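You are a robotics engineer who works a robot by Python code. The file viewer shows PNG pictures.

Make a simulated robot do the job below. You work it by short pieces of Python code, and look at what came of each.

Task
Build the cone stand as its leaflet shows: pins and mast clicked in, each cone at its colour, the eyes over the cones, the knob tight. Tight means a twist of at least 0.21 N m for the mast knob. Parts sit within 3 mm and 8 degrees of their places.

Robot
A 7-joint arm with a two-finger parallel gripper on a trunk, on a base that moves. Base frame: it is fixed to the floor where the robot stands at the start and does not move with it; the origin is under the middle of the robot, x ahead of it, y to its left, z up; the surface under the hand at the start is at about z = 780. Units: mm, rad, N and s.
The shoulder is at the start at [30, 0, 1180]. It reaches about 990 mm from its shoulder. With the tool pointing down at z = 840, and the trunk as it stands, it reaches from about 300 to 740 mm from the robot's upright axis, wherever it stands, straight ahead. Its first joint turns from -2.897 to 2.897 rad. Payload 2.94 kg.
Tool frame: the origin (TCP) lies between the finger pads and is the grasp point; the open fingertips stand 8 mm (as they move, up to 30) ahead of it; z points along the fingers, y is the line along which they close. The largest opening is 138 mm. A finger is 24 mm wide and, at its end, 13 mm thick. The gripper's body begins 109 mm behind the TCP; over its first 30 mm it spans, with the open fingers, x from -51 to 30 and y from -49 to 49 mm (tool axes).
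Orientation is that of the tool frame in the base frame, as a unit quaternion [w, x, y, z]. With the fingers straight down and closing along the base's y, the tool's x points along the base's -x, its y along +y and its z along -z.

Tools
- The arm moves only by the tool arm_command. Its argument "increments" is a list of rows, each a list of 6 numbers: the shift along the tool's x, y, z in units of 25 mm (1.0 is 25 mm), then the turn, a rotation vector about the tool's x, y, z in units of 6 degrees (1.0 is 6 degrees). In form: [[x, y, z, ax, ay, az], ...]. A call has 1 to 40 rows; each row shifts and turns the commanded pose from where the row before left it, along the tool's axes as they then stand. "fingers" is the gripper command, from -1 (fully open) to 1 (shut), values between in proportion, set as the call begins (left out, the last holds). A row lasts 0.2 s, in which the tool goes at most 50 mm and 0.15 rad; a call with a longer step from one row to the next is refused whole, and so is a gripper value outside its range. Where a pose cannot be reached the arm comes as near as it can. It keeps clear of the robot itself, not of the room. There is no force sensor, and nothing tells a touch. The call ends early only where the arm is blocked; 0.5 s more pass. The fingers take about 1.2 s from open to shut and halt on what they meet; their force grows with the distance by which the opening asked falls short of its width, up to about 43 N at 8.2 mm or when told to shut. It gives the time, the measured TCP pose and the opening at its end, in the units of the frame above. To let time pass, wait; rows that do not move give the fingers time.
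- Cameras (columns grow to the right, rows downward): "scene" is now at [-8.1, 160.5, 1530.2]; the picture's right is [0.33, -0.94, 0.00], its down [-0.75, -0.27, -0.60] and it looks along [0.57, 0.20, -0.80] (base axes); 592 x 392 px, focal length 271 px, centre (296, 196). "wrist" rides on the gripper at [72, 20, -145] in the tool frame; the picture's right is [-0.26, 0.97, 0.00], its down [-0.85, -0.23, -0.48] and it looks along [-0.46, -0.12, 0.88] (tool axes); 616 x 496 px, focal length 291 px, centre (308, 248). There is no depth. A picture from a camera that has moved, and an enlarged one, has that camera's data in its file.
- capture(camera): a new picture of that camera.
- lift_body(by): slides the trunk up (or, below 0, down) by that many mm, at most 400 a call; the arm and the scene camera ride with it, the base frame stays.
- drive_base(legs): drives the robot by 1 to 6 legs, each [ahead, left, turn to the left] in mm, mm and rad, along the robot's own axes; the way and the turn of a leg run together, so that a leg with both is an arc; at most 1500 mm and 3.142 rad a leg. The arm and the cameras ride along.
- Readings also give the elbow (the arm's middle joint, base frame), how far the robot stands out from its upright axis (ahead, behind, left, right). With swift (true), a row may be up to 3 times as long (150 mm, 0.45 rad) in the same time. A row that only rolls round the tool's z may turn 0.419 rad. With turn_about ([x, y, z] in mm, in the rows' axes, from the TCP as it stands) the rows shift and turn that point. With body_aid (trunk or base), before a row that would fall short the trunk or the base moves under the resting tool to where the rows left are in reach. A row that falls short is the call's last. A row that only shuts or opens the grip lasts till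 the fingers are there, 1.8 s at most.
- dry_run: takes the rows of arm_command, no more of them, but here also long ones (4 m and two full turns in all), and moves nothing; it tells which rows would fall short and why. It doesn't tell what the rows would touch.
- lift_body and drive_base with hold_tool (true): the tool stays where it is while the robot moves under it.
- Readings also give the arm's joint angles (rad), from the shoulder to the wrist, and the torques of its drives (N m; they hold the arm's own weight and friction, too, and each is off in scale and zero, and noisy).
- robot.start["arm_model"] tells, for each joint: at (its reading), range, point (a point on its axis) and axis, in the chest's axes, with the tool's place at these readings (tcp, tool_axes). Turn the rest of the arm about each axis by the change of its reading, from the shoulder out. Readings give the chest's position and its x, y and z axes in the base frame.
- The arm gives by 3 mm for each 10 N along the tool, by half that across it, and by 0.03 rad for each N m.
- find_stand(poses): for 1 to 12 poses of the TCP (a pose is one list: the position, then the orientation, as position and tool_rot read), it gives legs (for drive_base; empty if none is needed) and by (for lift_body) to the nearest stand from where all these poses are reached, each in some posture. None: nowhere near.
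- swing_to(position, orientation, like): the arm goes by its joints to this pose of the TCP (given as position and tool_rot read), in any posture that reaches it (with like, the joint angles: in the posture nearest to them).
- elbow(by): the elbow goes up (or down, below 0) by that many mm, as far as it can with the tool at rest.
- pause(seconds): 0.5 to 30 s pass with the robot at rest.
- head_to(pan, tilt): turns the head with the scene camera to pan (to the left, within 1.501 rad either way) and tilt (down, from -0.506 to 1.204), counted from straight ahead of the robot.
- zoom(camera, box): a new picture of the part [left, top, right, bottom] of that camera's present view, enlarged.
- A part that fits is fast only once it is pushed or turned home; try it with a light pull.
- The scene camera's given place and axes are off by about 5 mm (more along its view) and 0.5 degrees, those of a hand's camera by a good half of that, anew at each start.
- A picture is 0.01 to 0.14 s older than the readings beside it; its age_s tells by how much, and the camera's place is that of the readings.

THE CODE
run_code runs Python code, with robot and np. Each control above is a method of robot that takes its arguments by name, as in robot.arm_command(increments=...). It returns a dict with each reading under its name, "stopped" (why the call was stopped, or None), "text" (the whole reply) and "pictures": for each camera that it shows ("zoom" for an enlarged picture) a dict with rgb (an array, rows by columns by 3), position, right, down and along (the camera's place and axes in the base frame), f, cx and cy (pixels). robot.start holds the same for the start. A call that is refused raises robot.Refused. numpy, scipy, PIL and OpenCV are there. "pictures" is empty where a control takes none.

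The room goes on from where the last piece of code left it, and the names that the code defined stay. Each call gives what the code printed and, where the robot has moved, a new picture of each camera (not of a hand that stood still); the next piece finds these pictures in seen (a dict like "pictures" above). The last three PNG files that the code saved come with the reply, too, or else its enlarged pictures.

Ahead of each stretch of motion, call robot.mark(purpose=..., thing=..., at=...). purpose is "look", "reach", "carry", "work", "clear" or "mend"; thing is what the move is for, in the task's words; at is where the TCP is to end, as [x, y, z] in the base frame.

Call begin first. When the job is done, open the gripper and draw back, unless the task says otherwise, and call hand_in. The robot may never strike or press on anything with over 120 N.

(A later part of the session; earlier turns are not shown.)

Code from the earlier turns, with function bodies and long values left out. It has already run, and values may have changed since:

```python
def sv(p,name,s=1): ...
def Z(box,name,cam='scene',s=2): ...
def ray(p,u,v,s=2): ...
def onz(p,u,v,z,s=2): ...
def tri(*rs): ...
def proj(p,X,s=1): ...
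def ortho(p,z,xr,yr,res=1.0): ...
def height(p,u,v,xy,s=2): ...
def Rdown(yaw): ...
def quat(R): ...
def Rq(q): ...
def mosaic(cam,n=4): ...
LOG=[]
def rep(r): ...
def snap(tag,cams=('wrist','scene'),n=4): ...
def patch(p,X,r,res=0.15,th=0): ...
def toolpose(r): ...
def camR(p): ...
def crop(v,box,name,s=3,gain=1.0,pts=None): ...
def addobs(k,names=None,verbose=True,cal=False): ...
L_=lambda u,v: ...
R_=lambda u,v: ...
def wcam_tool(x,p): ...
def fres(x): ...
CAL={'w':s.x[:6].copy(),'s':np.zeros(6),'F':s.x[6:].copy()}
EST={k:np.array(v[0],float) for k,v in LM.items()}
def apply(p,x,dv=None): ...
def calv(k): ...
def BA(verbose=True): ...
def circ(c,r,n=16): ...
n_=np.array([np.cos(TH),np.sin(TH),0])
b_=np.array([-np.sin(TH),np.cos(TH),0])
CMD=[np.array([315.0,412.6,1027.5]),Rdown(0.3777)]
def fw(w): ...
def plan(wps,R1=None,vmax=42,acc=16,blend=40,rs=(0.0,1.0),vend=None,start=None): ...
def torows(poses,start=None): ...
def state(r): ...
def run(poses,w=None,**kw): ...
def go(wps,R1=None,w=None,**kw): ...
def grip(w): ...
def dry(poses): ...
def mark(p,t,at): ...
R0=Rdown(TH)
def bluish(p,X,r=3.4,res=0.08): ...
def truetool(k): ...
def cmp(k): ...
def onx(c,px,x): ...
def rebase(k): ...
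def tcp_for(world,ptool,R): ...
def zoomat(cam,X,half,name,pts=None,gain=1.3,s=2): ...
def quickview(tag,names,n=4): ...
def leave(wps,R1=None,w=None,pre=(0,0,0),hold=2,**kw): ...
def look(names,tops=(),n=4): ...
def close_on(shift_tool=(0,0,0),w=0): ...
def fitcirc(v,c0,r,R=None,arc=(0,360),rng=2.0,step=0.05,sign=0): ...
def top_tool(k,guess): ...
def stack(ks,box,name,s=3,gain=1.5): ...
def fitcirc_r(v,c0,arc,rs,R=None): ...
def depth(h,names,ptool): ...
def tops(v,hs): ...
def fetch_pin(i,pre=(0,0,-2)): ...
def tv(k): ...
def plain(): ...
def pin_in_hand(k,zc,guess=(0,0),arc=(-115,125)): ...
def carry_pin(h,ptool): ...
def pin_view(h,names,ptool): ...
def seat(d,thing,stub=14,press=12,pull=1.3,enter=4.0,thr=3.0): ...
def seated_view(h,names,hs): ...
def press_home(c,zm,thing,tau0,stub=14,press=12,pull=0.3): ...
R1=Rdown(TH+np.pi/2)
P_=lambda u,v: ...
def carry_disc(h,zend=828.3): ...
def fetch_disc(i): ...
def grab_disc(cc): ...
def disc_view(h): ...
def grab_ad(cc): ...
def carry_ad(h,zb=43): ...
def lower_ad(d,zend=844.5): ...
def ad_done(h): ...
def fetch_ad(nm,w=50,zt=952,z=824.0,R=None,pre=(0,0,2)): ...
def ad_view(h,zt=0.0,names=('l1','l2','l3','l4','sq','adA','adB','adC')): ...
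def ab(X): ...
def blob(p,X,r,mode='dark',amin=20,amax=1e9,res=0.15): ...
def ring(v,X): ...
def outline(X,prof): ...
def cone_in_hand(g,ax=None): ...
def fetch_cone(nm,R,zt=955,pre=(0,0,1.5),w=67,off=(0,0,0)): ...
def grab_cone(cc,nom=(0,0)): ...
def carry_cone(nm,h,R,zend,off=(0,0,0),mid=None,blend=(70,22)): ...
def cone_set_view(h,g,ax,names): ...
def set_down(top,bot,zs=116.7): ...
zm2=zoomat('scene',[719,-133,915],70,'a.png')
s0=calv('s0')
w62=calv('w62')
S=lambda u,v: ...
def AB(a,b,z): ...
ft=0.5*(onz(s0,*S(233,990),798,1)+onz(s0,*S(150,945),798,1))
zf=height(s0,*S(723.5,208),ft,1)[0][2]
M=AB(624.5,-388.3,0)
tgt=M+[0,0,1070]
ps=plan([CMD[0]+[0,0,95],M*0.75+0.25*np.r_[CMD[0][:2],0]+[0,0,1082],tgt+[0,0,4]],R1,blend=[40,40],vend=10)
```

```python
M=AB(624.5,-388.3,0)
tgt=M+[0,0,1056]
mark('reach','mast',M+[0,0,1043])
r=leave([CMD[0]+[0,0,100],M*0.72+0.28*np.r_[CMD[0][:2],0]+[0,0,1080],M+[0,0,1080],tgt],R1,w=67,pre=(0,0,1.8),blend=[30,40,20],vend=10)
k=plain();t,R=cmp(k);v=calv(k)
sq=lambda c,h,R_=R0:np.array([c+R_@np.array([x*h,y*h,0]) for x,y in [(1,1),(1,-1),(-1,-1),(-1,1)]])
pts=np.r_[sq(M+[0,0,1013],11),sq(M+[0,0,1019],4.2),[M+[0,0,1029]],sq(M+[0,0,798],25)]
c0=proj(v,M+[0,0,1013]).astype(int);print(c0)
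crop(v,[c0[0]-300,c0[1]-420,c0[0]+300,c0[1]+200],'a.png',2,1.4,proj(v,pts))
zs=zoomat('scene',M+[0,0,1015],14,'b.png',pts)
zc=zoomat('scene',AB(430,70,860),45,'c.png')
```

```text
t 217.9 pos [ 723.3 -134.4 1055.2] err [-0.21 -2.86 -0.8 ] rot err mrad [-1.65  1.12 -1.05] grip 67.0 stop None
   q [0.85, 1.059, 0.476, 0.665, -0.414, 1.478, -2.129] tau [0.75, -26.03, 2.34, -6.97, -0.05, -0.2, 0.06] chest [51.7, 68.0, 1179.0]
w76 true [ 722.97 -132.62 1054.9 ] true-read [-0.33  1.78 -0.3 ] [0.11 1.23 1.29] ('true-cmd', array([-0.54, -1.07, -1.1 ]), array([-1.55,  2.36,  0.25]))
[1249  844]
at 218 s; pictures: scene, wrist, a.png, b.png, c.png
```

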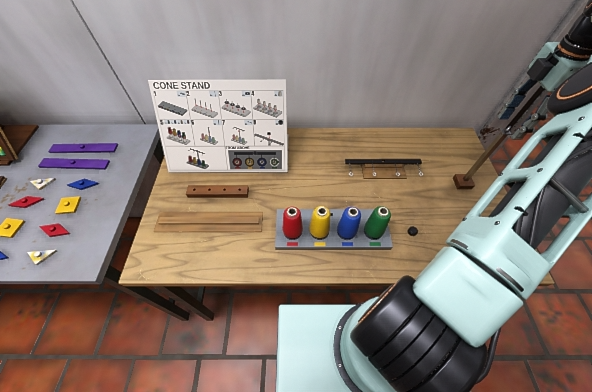

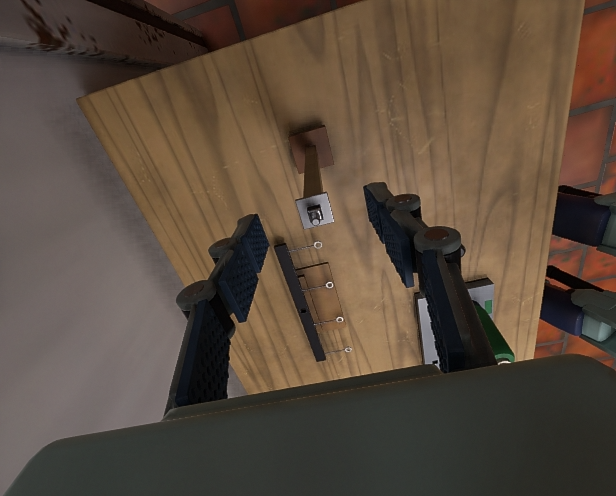

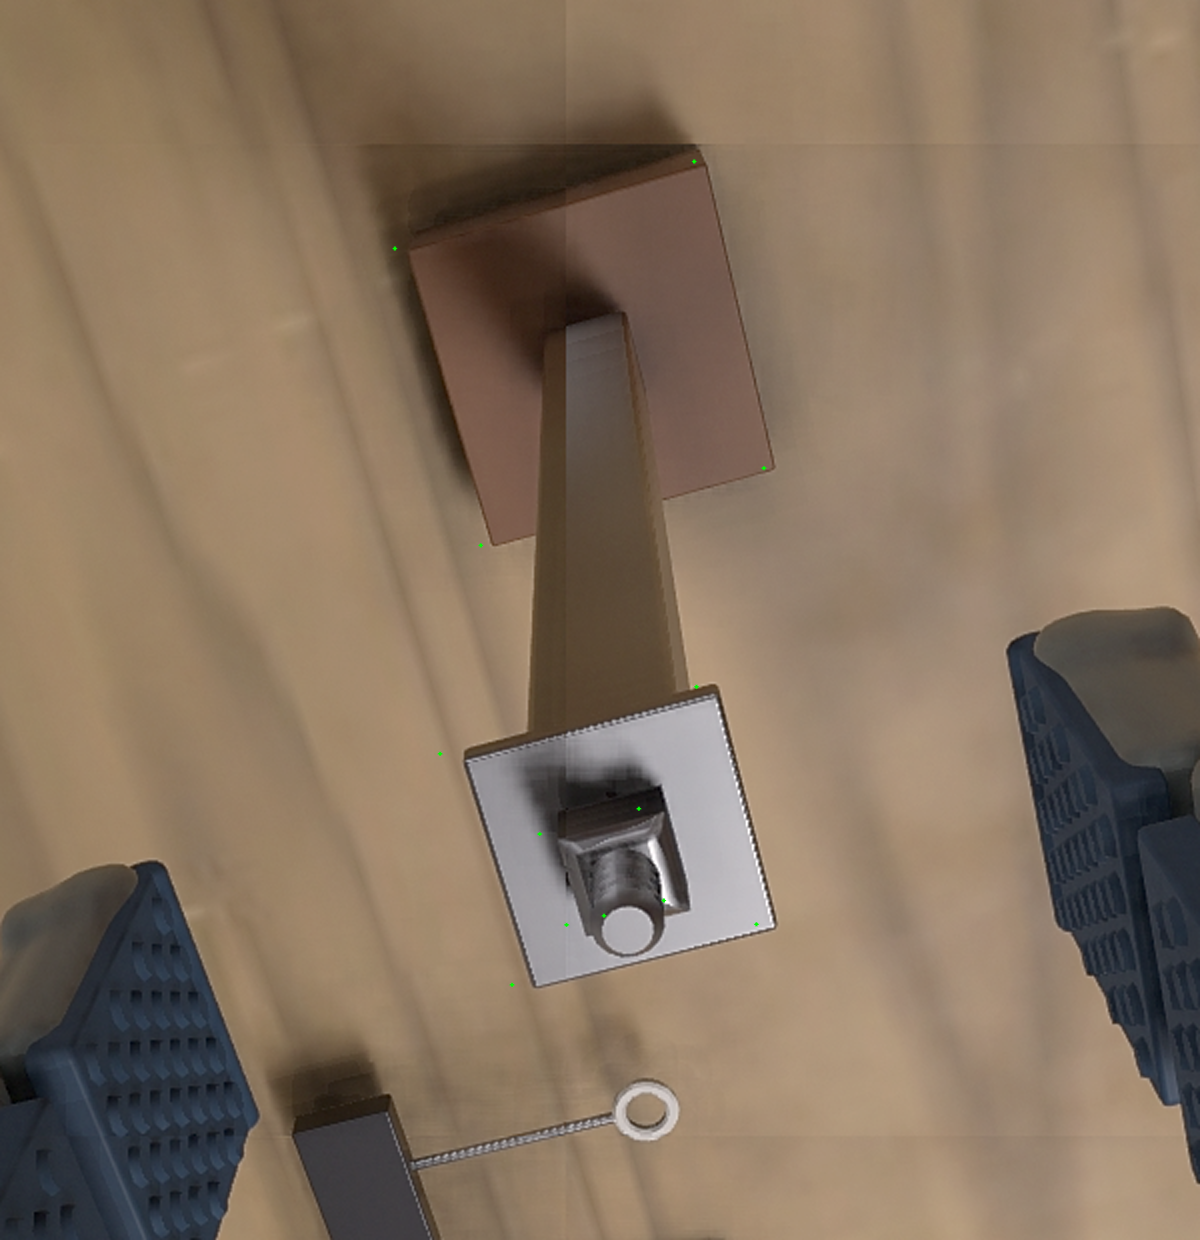

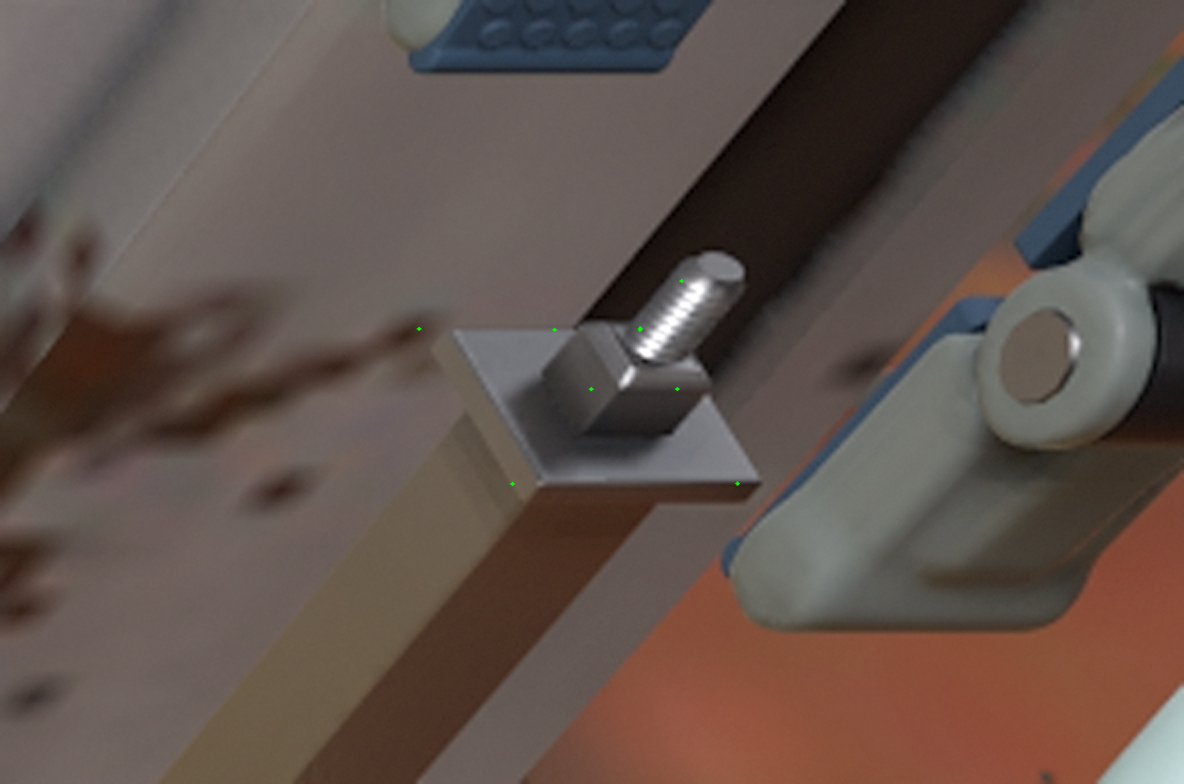

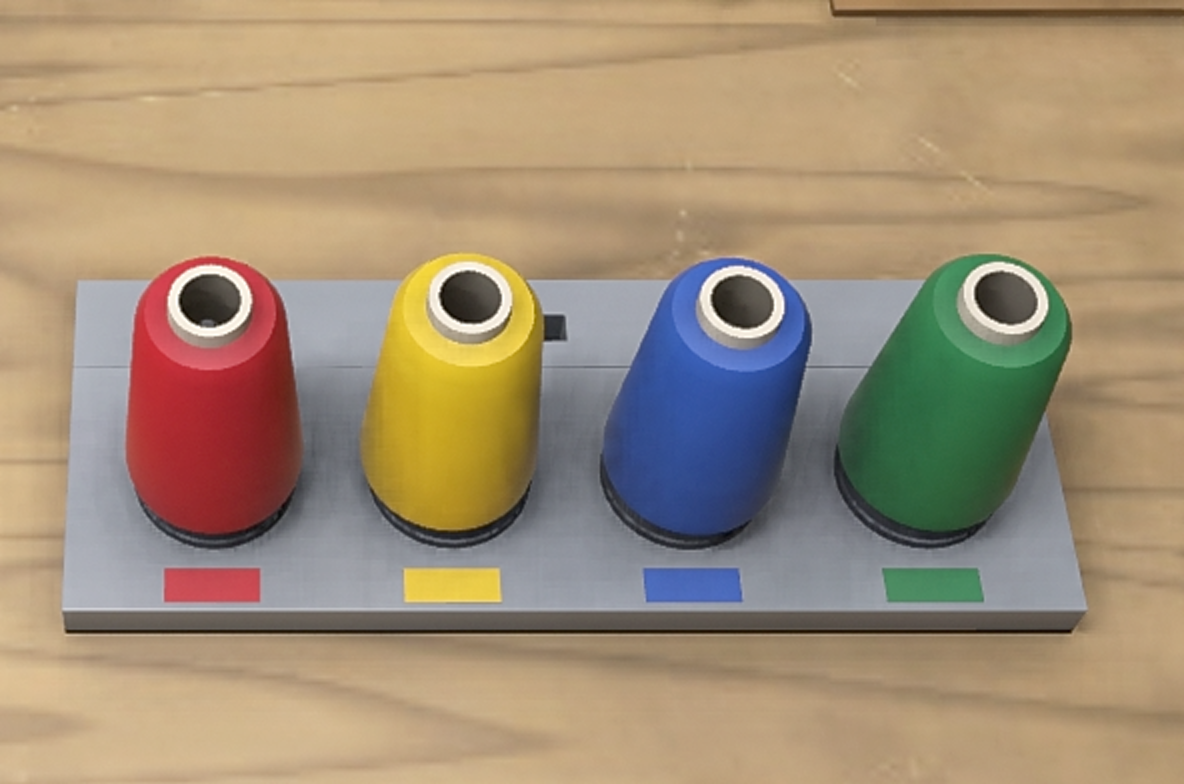

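```python
c=tv('w76');Wp=lambda u,v:(949+u/2,424+v/2)
fl=[(466,761),(719,696),(775,927),(535,987)]
for zt in (38,40,42,44):
    P=np.array([onz(c,*Wp(*p),zt,1) for p in fl]);print(zt,P.mean(0),np.linalg.norm(P-np.roll(P,1,0),axis=1),[round(float(np.degrees(np.arctan2(*(P[i]-P[i-1])[1::-1]))%90),2) for i in range(4)])
bl=[(410,251),(707,165),(774,468),(494,545)]
for zt in (253,257,261):
    P=np.array([onz(c,*Wp(*p),zt,1) for p in bl]);print(zt,P.mean(0),np.linalg.norm(P-np.roll(P,1,0),axis=1),[round(float(np.degrees(np.arctan2(*(P[i]-P[i-1])[1::-1]))%90),2) for i in range(4)])
# scene: flange corners far-left, near-left, near-right ; wrist: far-left=(535,987), near-left=(775,927), near-right=(719,696)
for ps,pw in [((454,330),(535,987)),((540,484),(775,927)),((761,483),(719,696)),((720,267),(628,930))]:
    X,e=tri(ray(zs,*ps),ray(v,*Wp(*pw),1));print(ab(X),R.T@(X-t),e)
# finger tips seen by scene
tips=np.array([t+R@np.array([x,y,29.3]) for x in (-12,12) for y in (-33.5,33.5)])
print(proj(zs,tips,2))
```

```text
38 [-0.25  1.02 38.  ] [21.11 21.24 20.96 21.16] [0.07, 0.17, 0.3, 89.76]
40 [-1.03  0.86 40.  ] [21.34 21.48 21.19 21.39] [0.07, 0.17, 0.3, 89.76]
42 [-1.81  0.7  42.  ] [21.58 21.71 21.43 21.63] [0.07, 0.17, 0.3, 89.76]
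44 [-2.6   0.53 44.  ] [21.81 21.95 21.66 21.86] [0.07, 0.17, 0.3, 89.76]
253 [ -0.98   0.52 253.  ] [49.06 49.1  48.89 48.97] [0.08, 0.03, 0.23, 89.84]
257 [ -1.71   0.37 257.  ] [49.55 49.6  49.38 49.46] [0.08, 0.03, 0.23, 89.84]
261 [ -2.43   0.22 261.  ] [50.05 50.09 49.88 49.96] [0.08, 0.03, 0.23, 89.84]
[ 632.97 -377.93 1015.52] [-11.19  -9.48  39.35] [0.36, 0.36]
[ 611.71 -377.74 1015.  ] [-11.39  11.78  39.93] [0.32, 0.32]
[ 611.57 -399.01 1015.22] [ 9.88 11.92 39.72] [0.35, 0.35]
[ 622.44 -388.44 1032.85] [-0.68  1.1  22.05] [0.25, 0.25]
[[404.73  84.45]
 [699.49 558.01]
 [645.65  83.86]
 [953.22 557.45]]
at 218 s; pictures: none, as the robot has not moved
```

```python
c0=CMD[0].copy();d=R1@np.array([-1.6,0.7,0])
mark('reach','mast',c0+d-[0,0,12.2])
r=run([(c0+d*f-[0,0,z],R1) for f,z in [(0.6,1.5),(1,4),(1,8),(1,11),(1,12.2)]],w=16)
k=plain();t,R=cmp(k);v=calv(k);c=tv(k)
crop(c,[1100,750,1420,1050],'a.png',4,1.4)
zs=zoomat('scene',M+[0,0,1015],14,'b.png')
```

```text
t 219.1 pos [ 721.3 -131.1 1046.6] err [-0.98 -0.79  2.8 ] rot err mrad [ 0.    0.   -1.05] grip 15.6 stop None
   q [0.859, 1.047, 0.475, 0.723, -0.412, 1.436, -2.117] tau [-0.01, -23.6, 2.2, -6.99, -0.14, -0.04, 0.02] chest [51.5, 68.2, 1179.1]
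w77 true [ 720.72 -130.92 1045.47] true-read [-0.58  0.18 -1.13] [-2.95 -1.02  0.59] ('true-cmd', array([-1.56, -0.6 ,  1.67]), array([-2.95, -1.02, -0.46]))
at 219 s; pictures: scene, wrist, a.png, b.png
```

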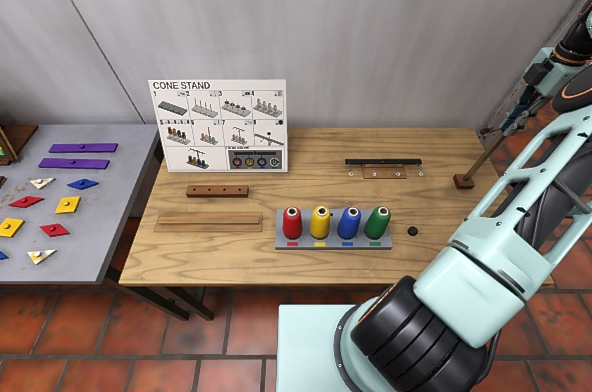

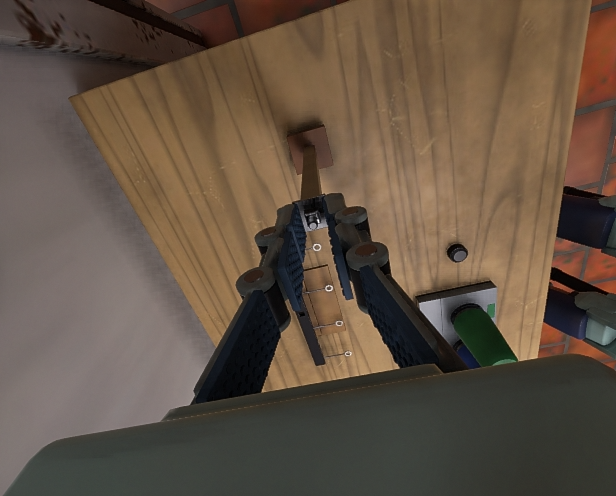

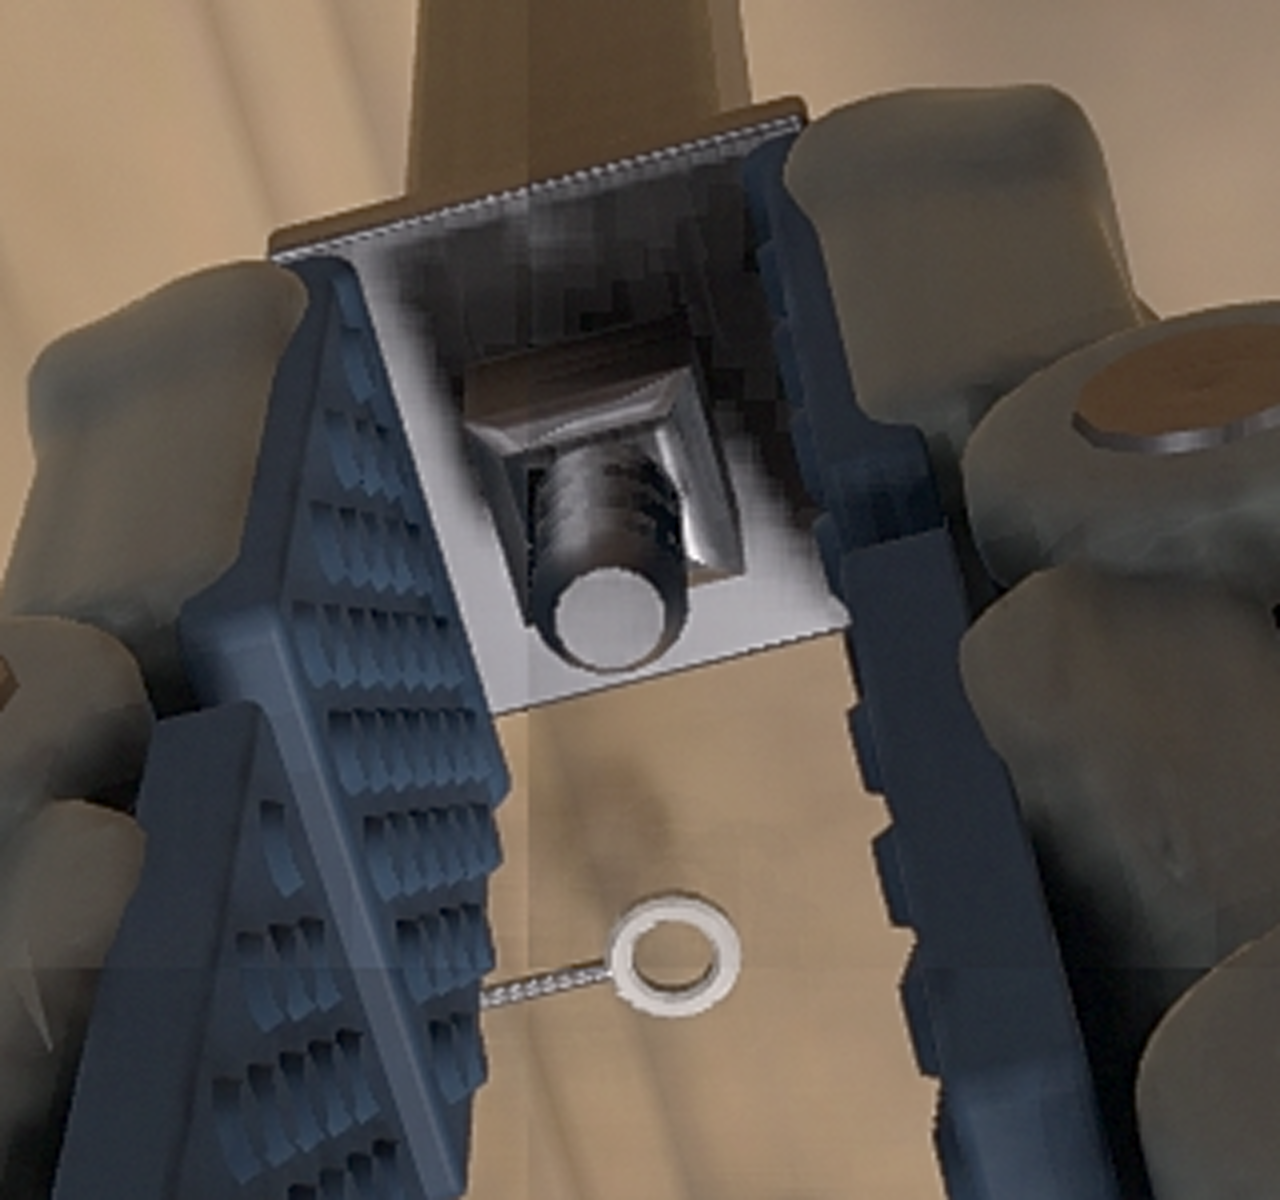

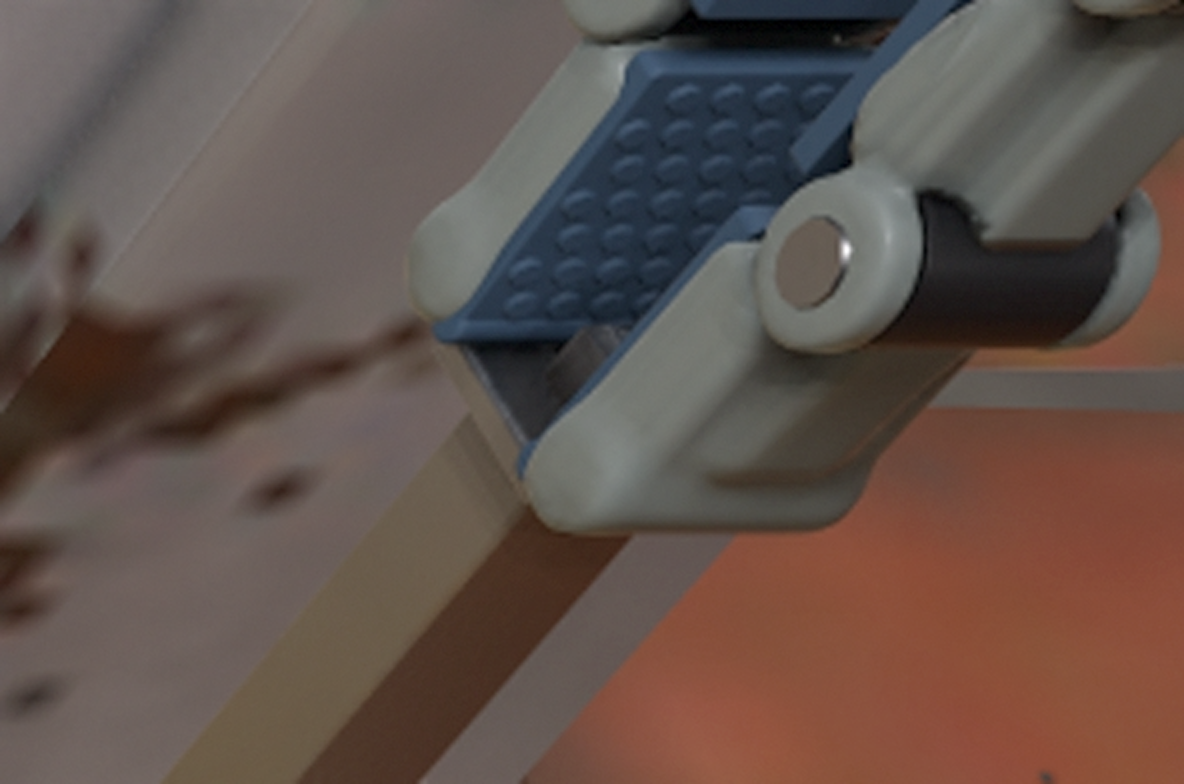

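```python
Wp=lambda u,v:(1100+u/4,750+v/4)
for zt in (29.3,30,31,32,33):
    P=np.array([onz(c,*Wp(*p),zt,1) for p in [(270,260),(803,120),(851,625)]]);print(zt,0.5*(P[0]+P[2]),np.linalg.norm(P[1]-P[0]),np.linalg.norm(P[2]-P[1]),onz(c,*Wp(610,618),zt-17.5,1))
# template shift between the two wrist views, by features on the table
import cv2
def relpose(k1,k2,z=779.6):
    v1,v2=calv(k1),calv(k2)
    g1=cv2.cvtColor(v1['rgb'],cv2.COLOR_RGB2GRAY);g2=cv2.cvtColor(v2['rgb'],cv2.COLOR_RGB2GRAY)
    return g1,g2
crop(c,[1100,450,1420,750],'a.png',4,1.4)
print([(r_['position'][2],r_['joint torques'][1]) for r_ in LOG[-2:]])
```

```text
29.3 [ 1.55 -1.86 29.3 ] 21.45320717253099 21.491373313119713 [ 1.62 -0.29 11.8 ]
30 [ 1.27 -1.94 30.  ] 21.540123806707467 21.57844457557405 [ 1.31 -0.36 12.5 ]
31 [ 0.87 -2.04 31.  ] 21.66429042695958 21.70283209336594 [ 0.86 -0.46 13.5 ]
32 [ 0.47 -2.14 32.  ] 21.788457047211697 21.82721961115785 [ 0.42 -0.57 14.5 ]
33 [ 0.07 -2.24 33.  ] 21.912623667463812 21.951607128949757 [-0.03 -0.67 15.5 ]
[(1055.2, -26.03), (1046.6, -23.6)]
at 219 s; pictures: a.png
```

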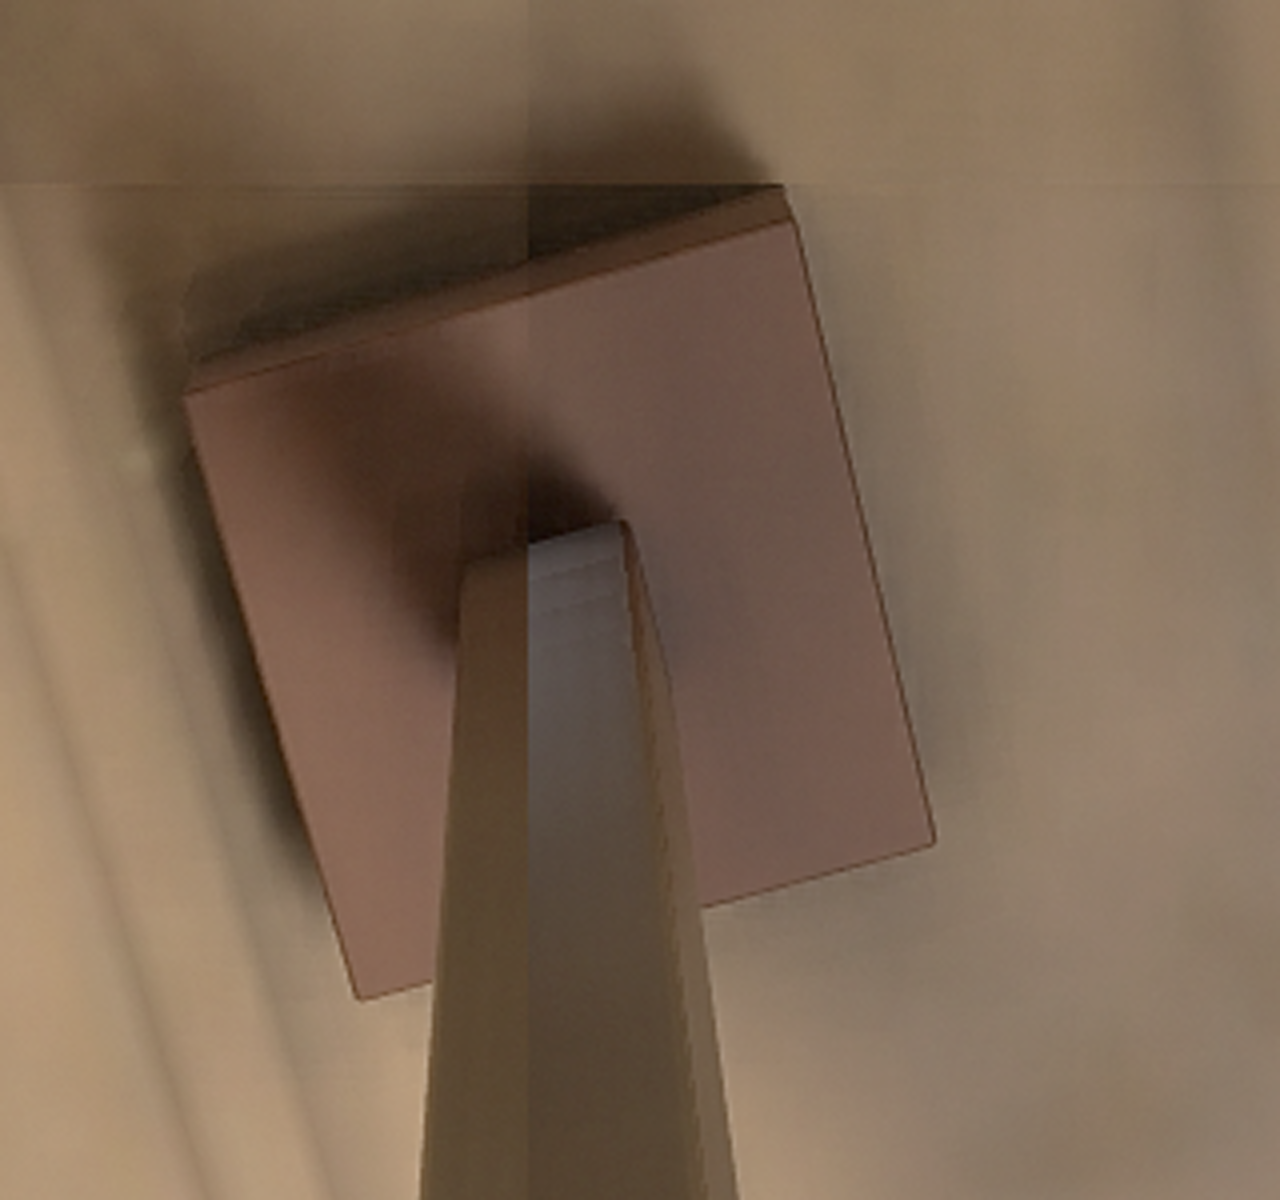

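```python
r=close_on((0.6,-0.2,0.4),0)
k=plain();t,R=cmp(k);v=calv(k);c=tv(k)
crop(c,[1100,450,1420,1050],'a.png',2.5,1.4)
zs=zoomat('scene',M+[0,0,1015],14,'b.png')
```

```text
t 220.5 pos [ 721.1 -131.8 1044.8] err [-1.58 -1.    1.4 ] rot err mrad [-2.25 -3.31 -2.17] grip 8.8 stop None
   q [0.86, 1.049, 0.475, 0.724, -0.412, 1.433, -2.117] tau [0.5, -23.71, 2.13, -6.38, -0.16, -0.09, 0.04] chest [51.4, 68.2, 1179.0]
w78 true [ 721.12 -131.91 1043.64] true-read [ 0.02 -0.11 -1.16] [0.12 4.37 2.93] ('true-cmd', array([-1.56, -1.11,  0.24]), array([-2.13,  1.06,  0.77]))
at 221 s; pictures: scene, wrist, a.png, b.png
```

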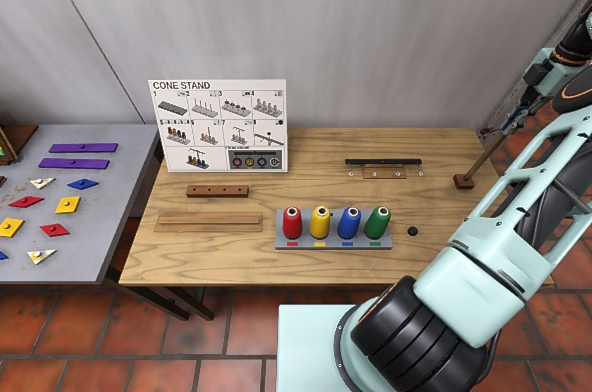

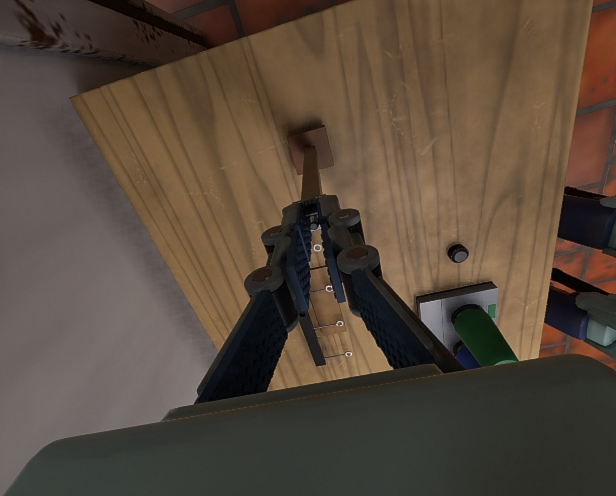

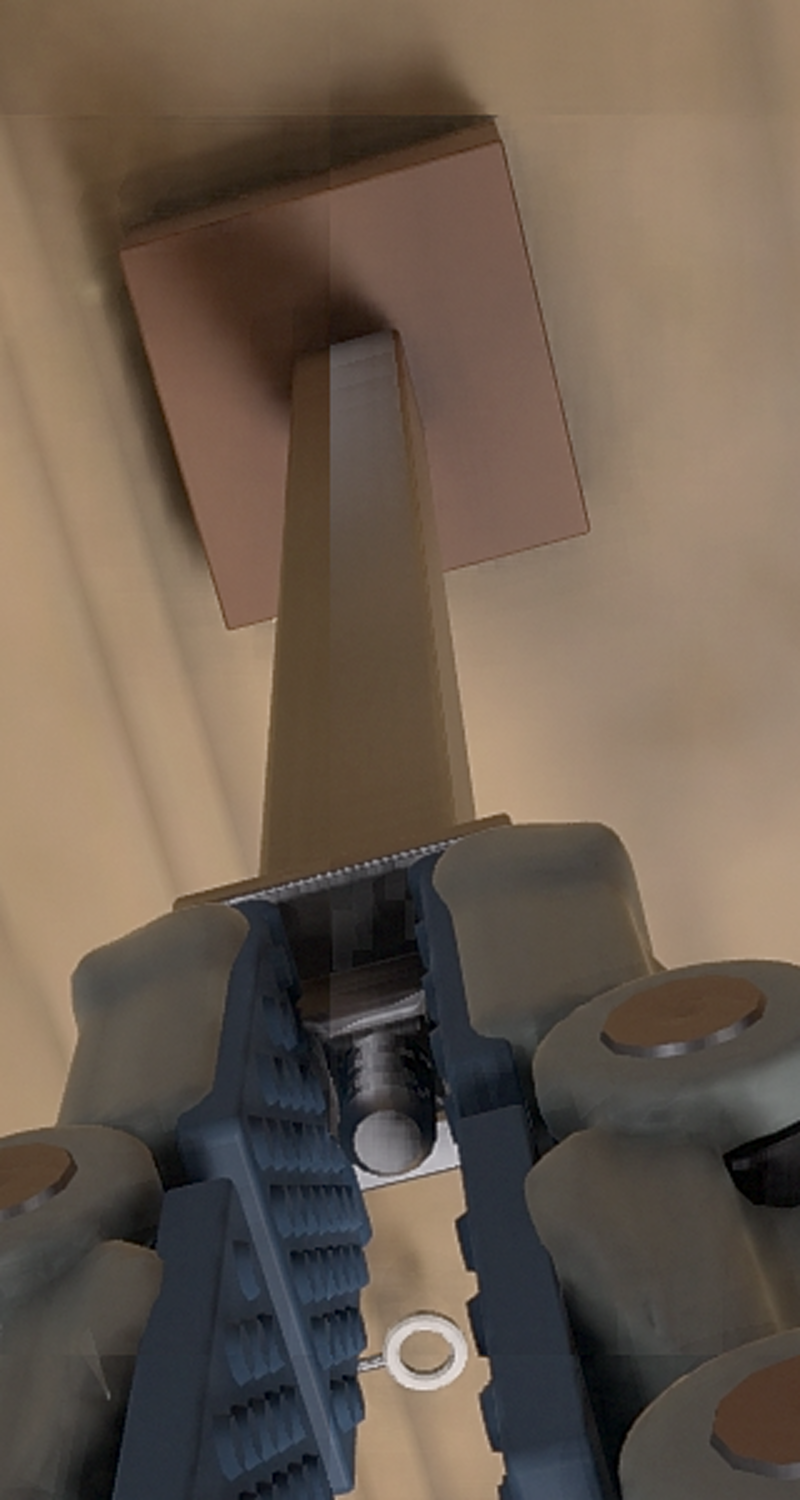

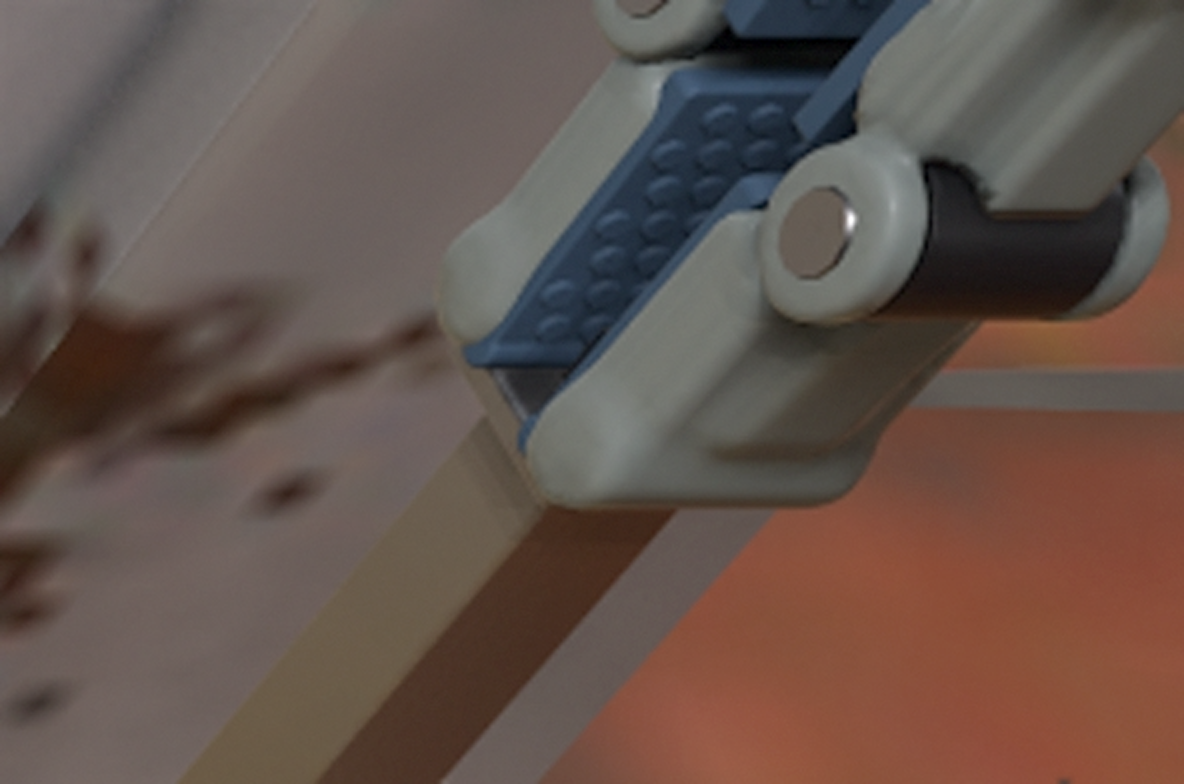

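```python
Wp=lambda u,v:(1100+u/2.5,450+v/2.5)
for zt in (245,247,249):
    P=np.array([onz(c,*Wp(*p),zt,1) for p in [(121,250),(500,141),(590,531),(229,630)]]);print(zt,P.mean(0),np.linalg.norm(P-np.roll(P,1,0),axis=1))
print('stud',onz(c,*Wp(387,1141),29.3-17.5,1))
ft_=np.array([onz(c,*Wp(*p),247,1) for p in [(121,250),(500,141),(590,531),(229,630)]]).mean(0)
tgt=np.r_[(EST['sq']-R1@ft_)[:2],1066.5]
mark('carry','mast',tgt-[0,0,22])
c0=CMD[0].copy()
ps=[(c0+[0,0,z],R1) for z in (3,9)]
ps+=plan([c0+[0,0,40],np.r_[tgt[:2],1084],tgt],R1,blend=[14,14],vend=7,acc=12,start=ps[-1])
for p,_ in ps: print(np.round(ab(p),1),end=' ')
dry(ps)
r=run(ps)
k=plain();t,R=cmp(k);v=calv(k);c=tv(k)
crop(c,[1100,450,1420,1050],'a.png',2.5,1.4)
zs=zoomat('scene',EST['sq']+[0,0,15],14,'b.png')
```

```text
245 [ -0.09  -0.35 245.  ] [49.77 49.12 49.53 49.6 ]
247 [ -0.46  -0.44 247.  ] [50.03 49.37 49.79 49.85]
249 [ -0.82  -0.52 249.  ] [50.29 49.62 50.04 50.11]
stud [ 1.24 -0.04 11.8 ]
[ 624.  -387.3 1046.4] [ 624.  -387.3 1052.4] [ 624.  -387.3 1059.5] [ 623.4 -385.3 1078.1] [ 615.2 -357.5 1083.4] [ 603.4 -317.9 1083.5] [ 591.6 -278.2 1083.5] [ 579.8 -238.5 1083.6] [ 568.  -198.9 1083.6] [ 556.2 -159.2 1083.7] [ 544.5 -119.5 1083.8] [ 532.7  -79.8 1083.8] [ 520.9  -40.2 1083.9] [ 509.9   -3.1 1083.9] [ 500.9   27.3 1083.9] [ 493.8   51.1 1084. ] [ 488.9   67.5 1080.7] [ 487.9   71.1 1070.6] [ 487.8   71.1 1066.5] 19 every row is in reach
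t 224.8 pos [ 427.9  244.7 1066.8] err [ 0.36 -0.78  0.3 ] rot err mrad [-2.78 -0.53 -2.17] grip 8.8 stop None
   q [0.651, 0.213, 0.791, 2.093, -0.194, 0.908, -1.319] tau [0.08, -9.87, 1.21, -6.68, -0.19, -0.18, 0.08] chest [51.7, 68.2, 1178.9]
w79 true [ 427.02  244.09 1064.73] true-read [-0.88 -0.61 -2.07] [-0.75  0.64  3.45] ('true-cmd', array([-0.52, -1.39, -1.77]), array([-3.53,  0.11,  1.28]))
at 225 s; pictures: scene, wrist, a.png, b.png
```

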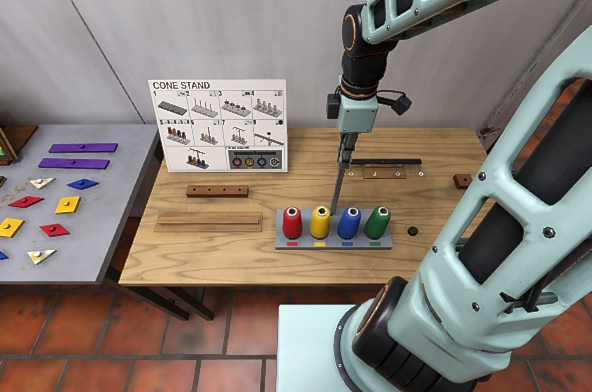

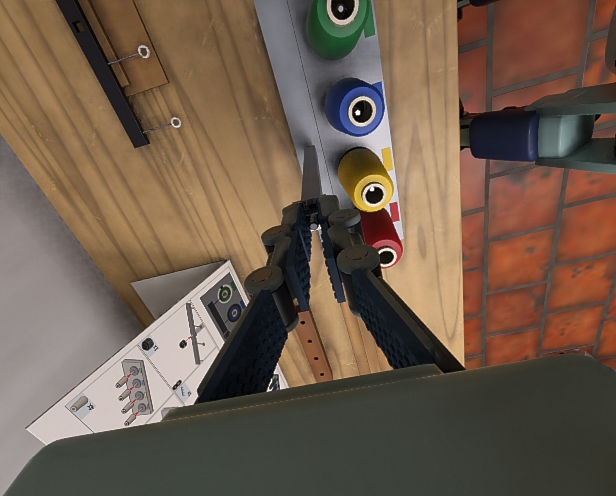

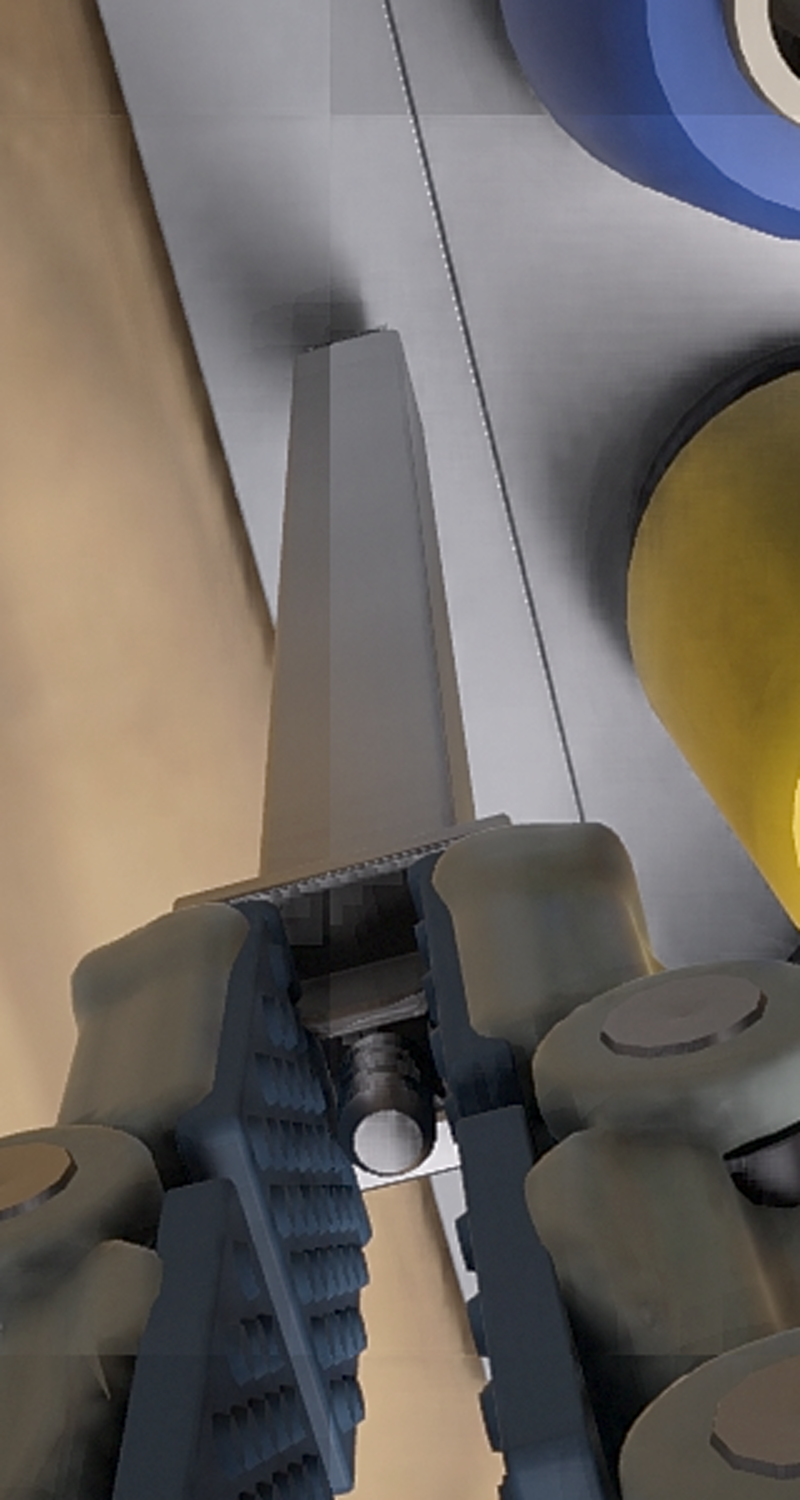

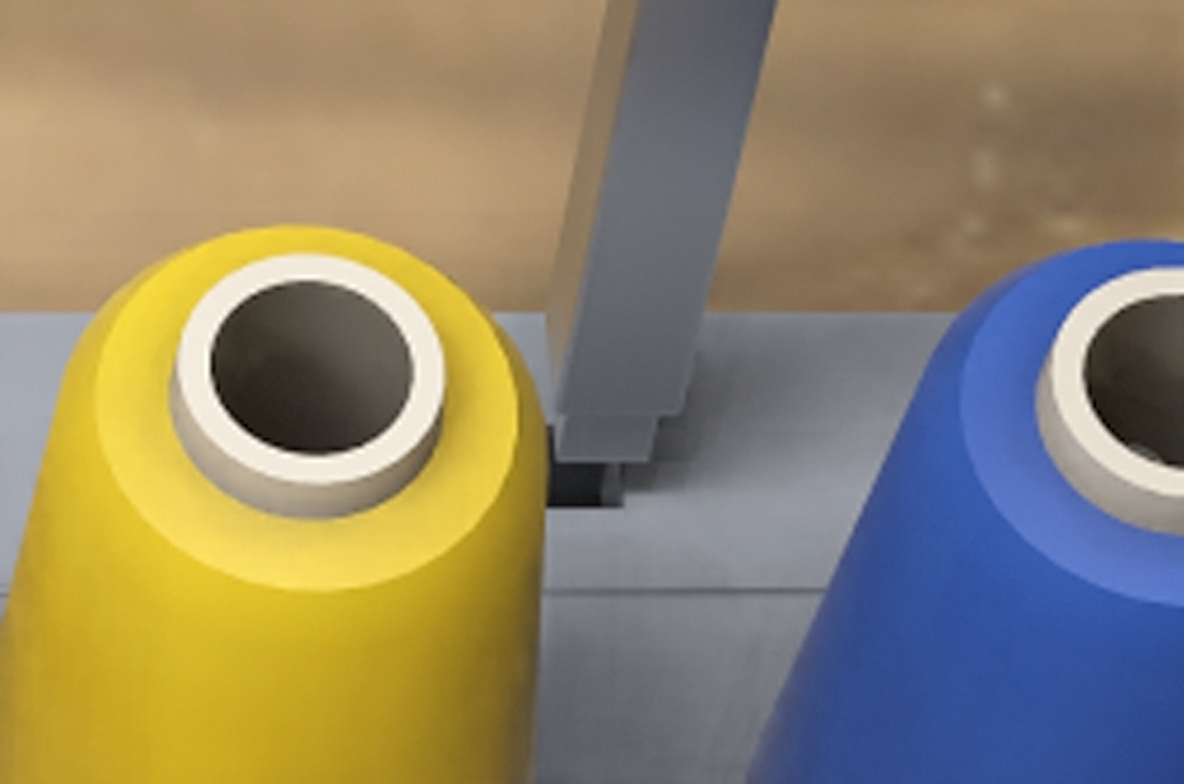

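```python
def wz(box,name,s=2,gain=1.4):
    z=apply(robot.zoom(camera='wrist',box=box)['pictures']['zoom'],CAL['w']);crop(z,[0,0,616,496],name,s,gain);return z
zw=wz([298,137,323,157],'a.png')
zs=zoomat('scene',EST['sq']+[0,0,10],5,'b.png')
print(zw['f'],zs['f'])
zb=zoomat('scene',M+[0,0,798],12,'c.png')
```

```text
4654.3 4340.7
at 225 s; pictures: a.png, b.png, c.png
```

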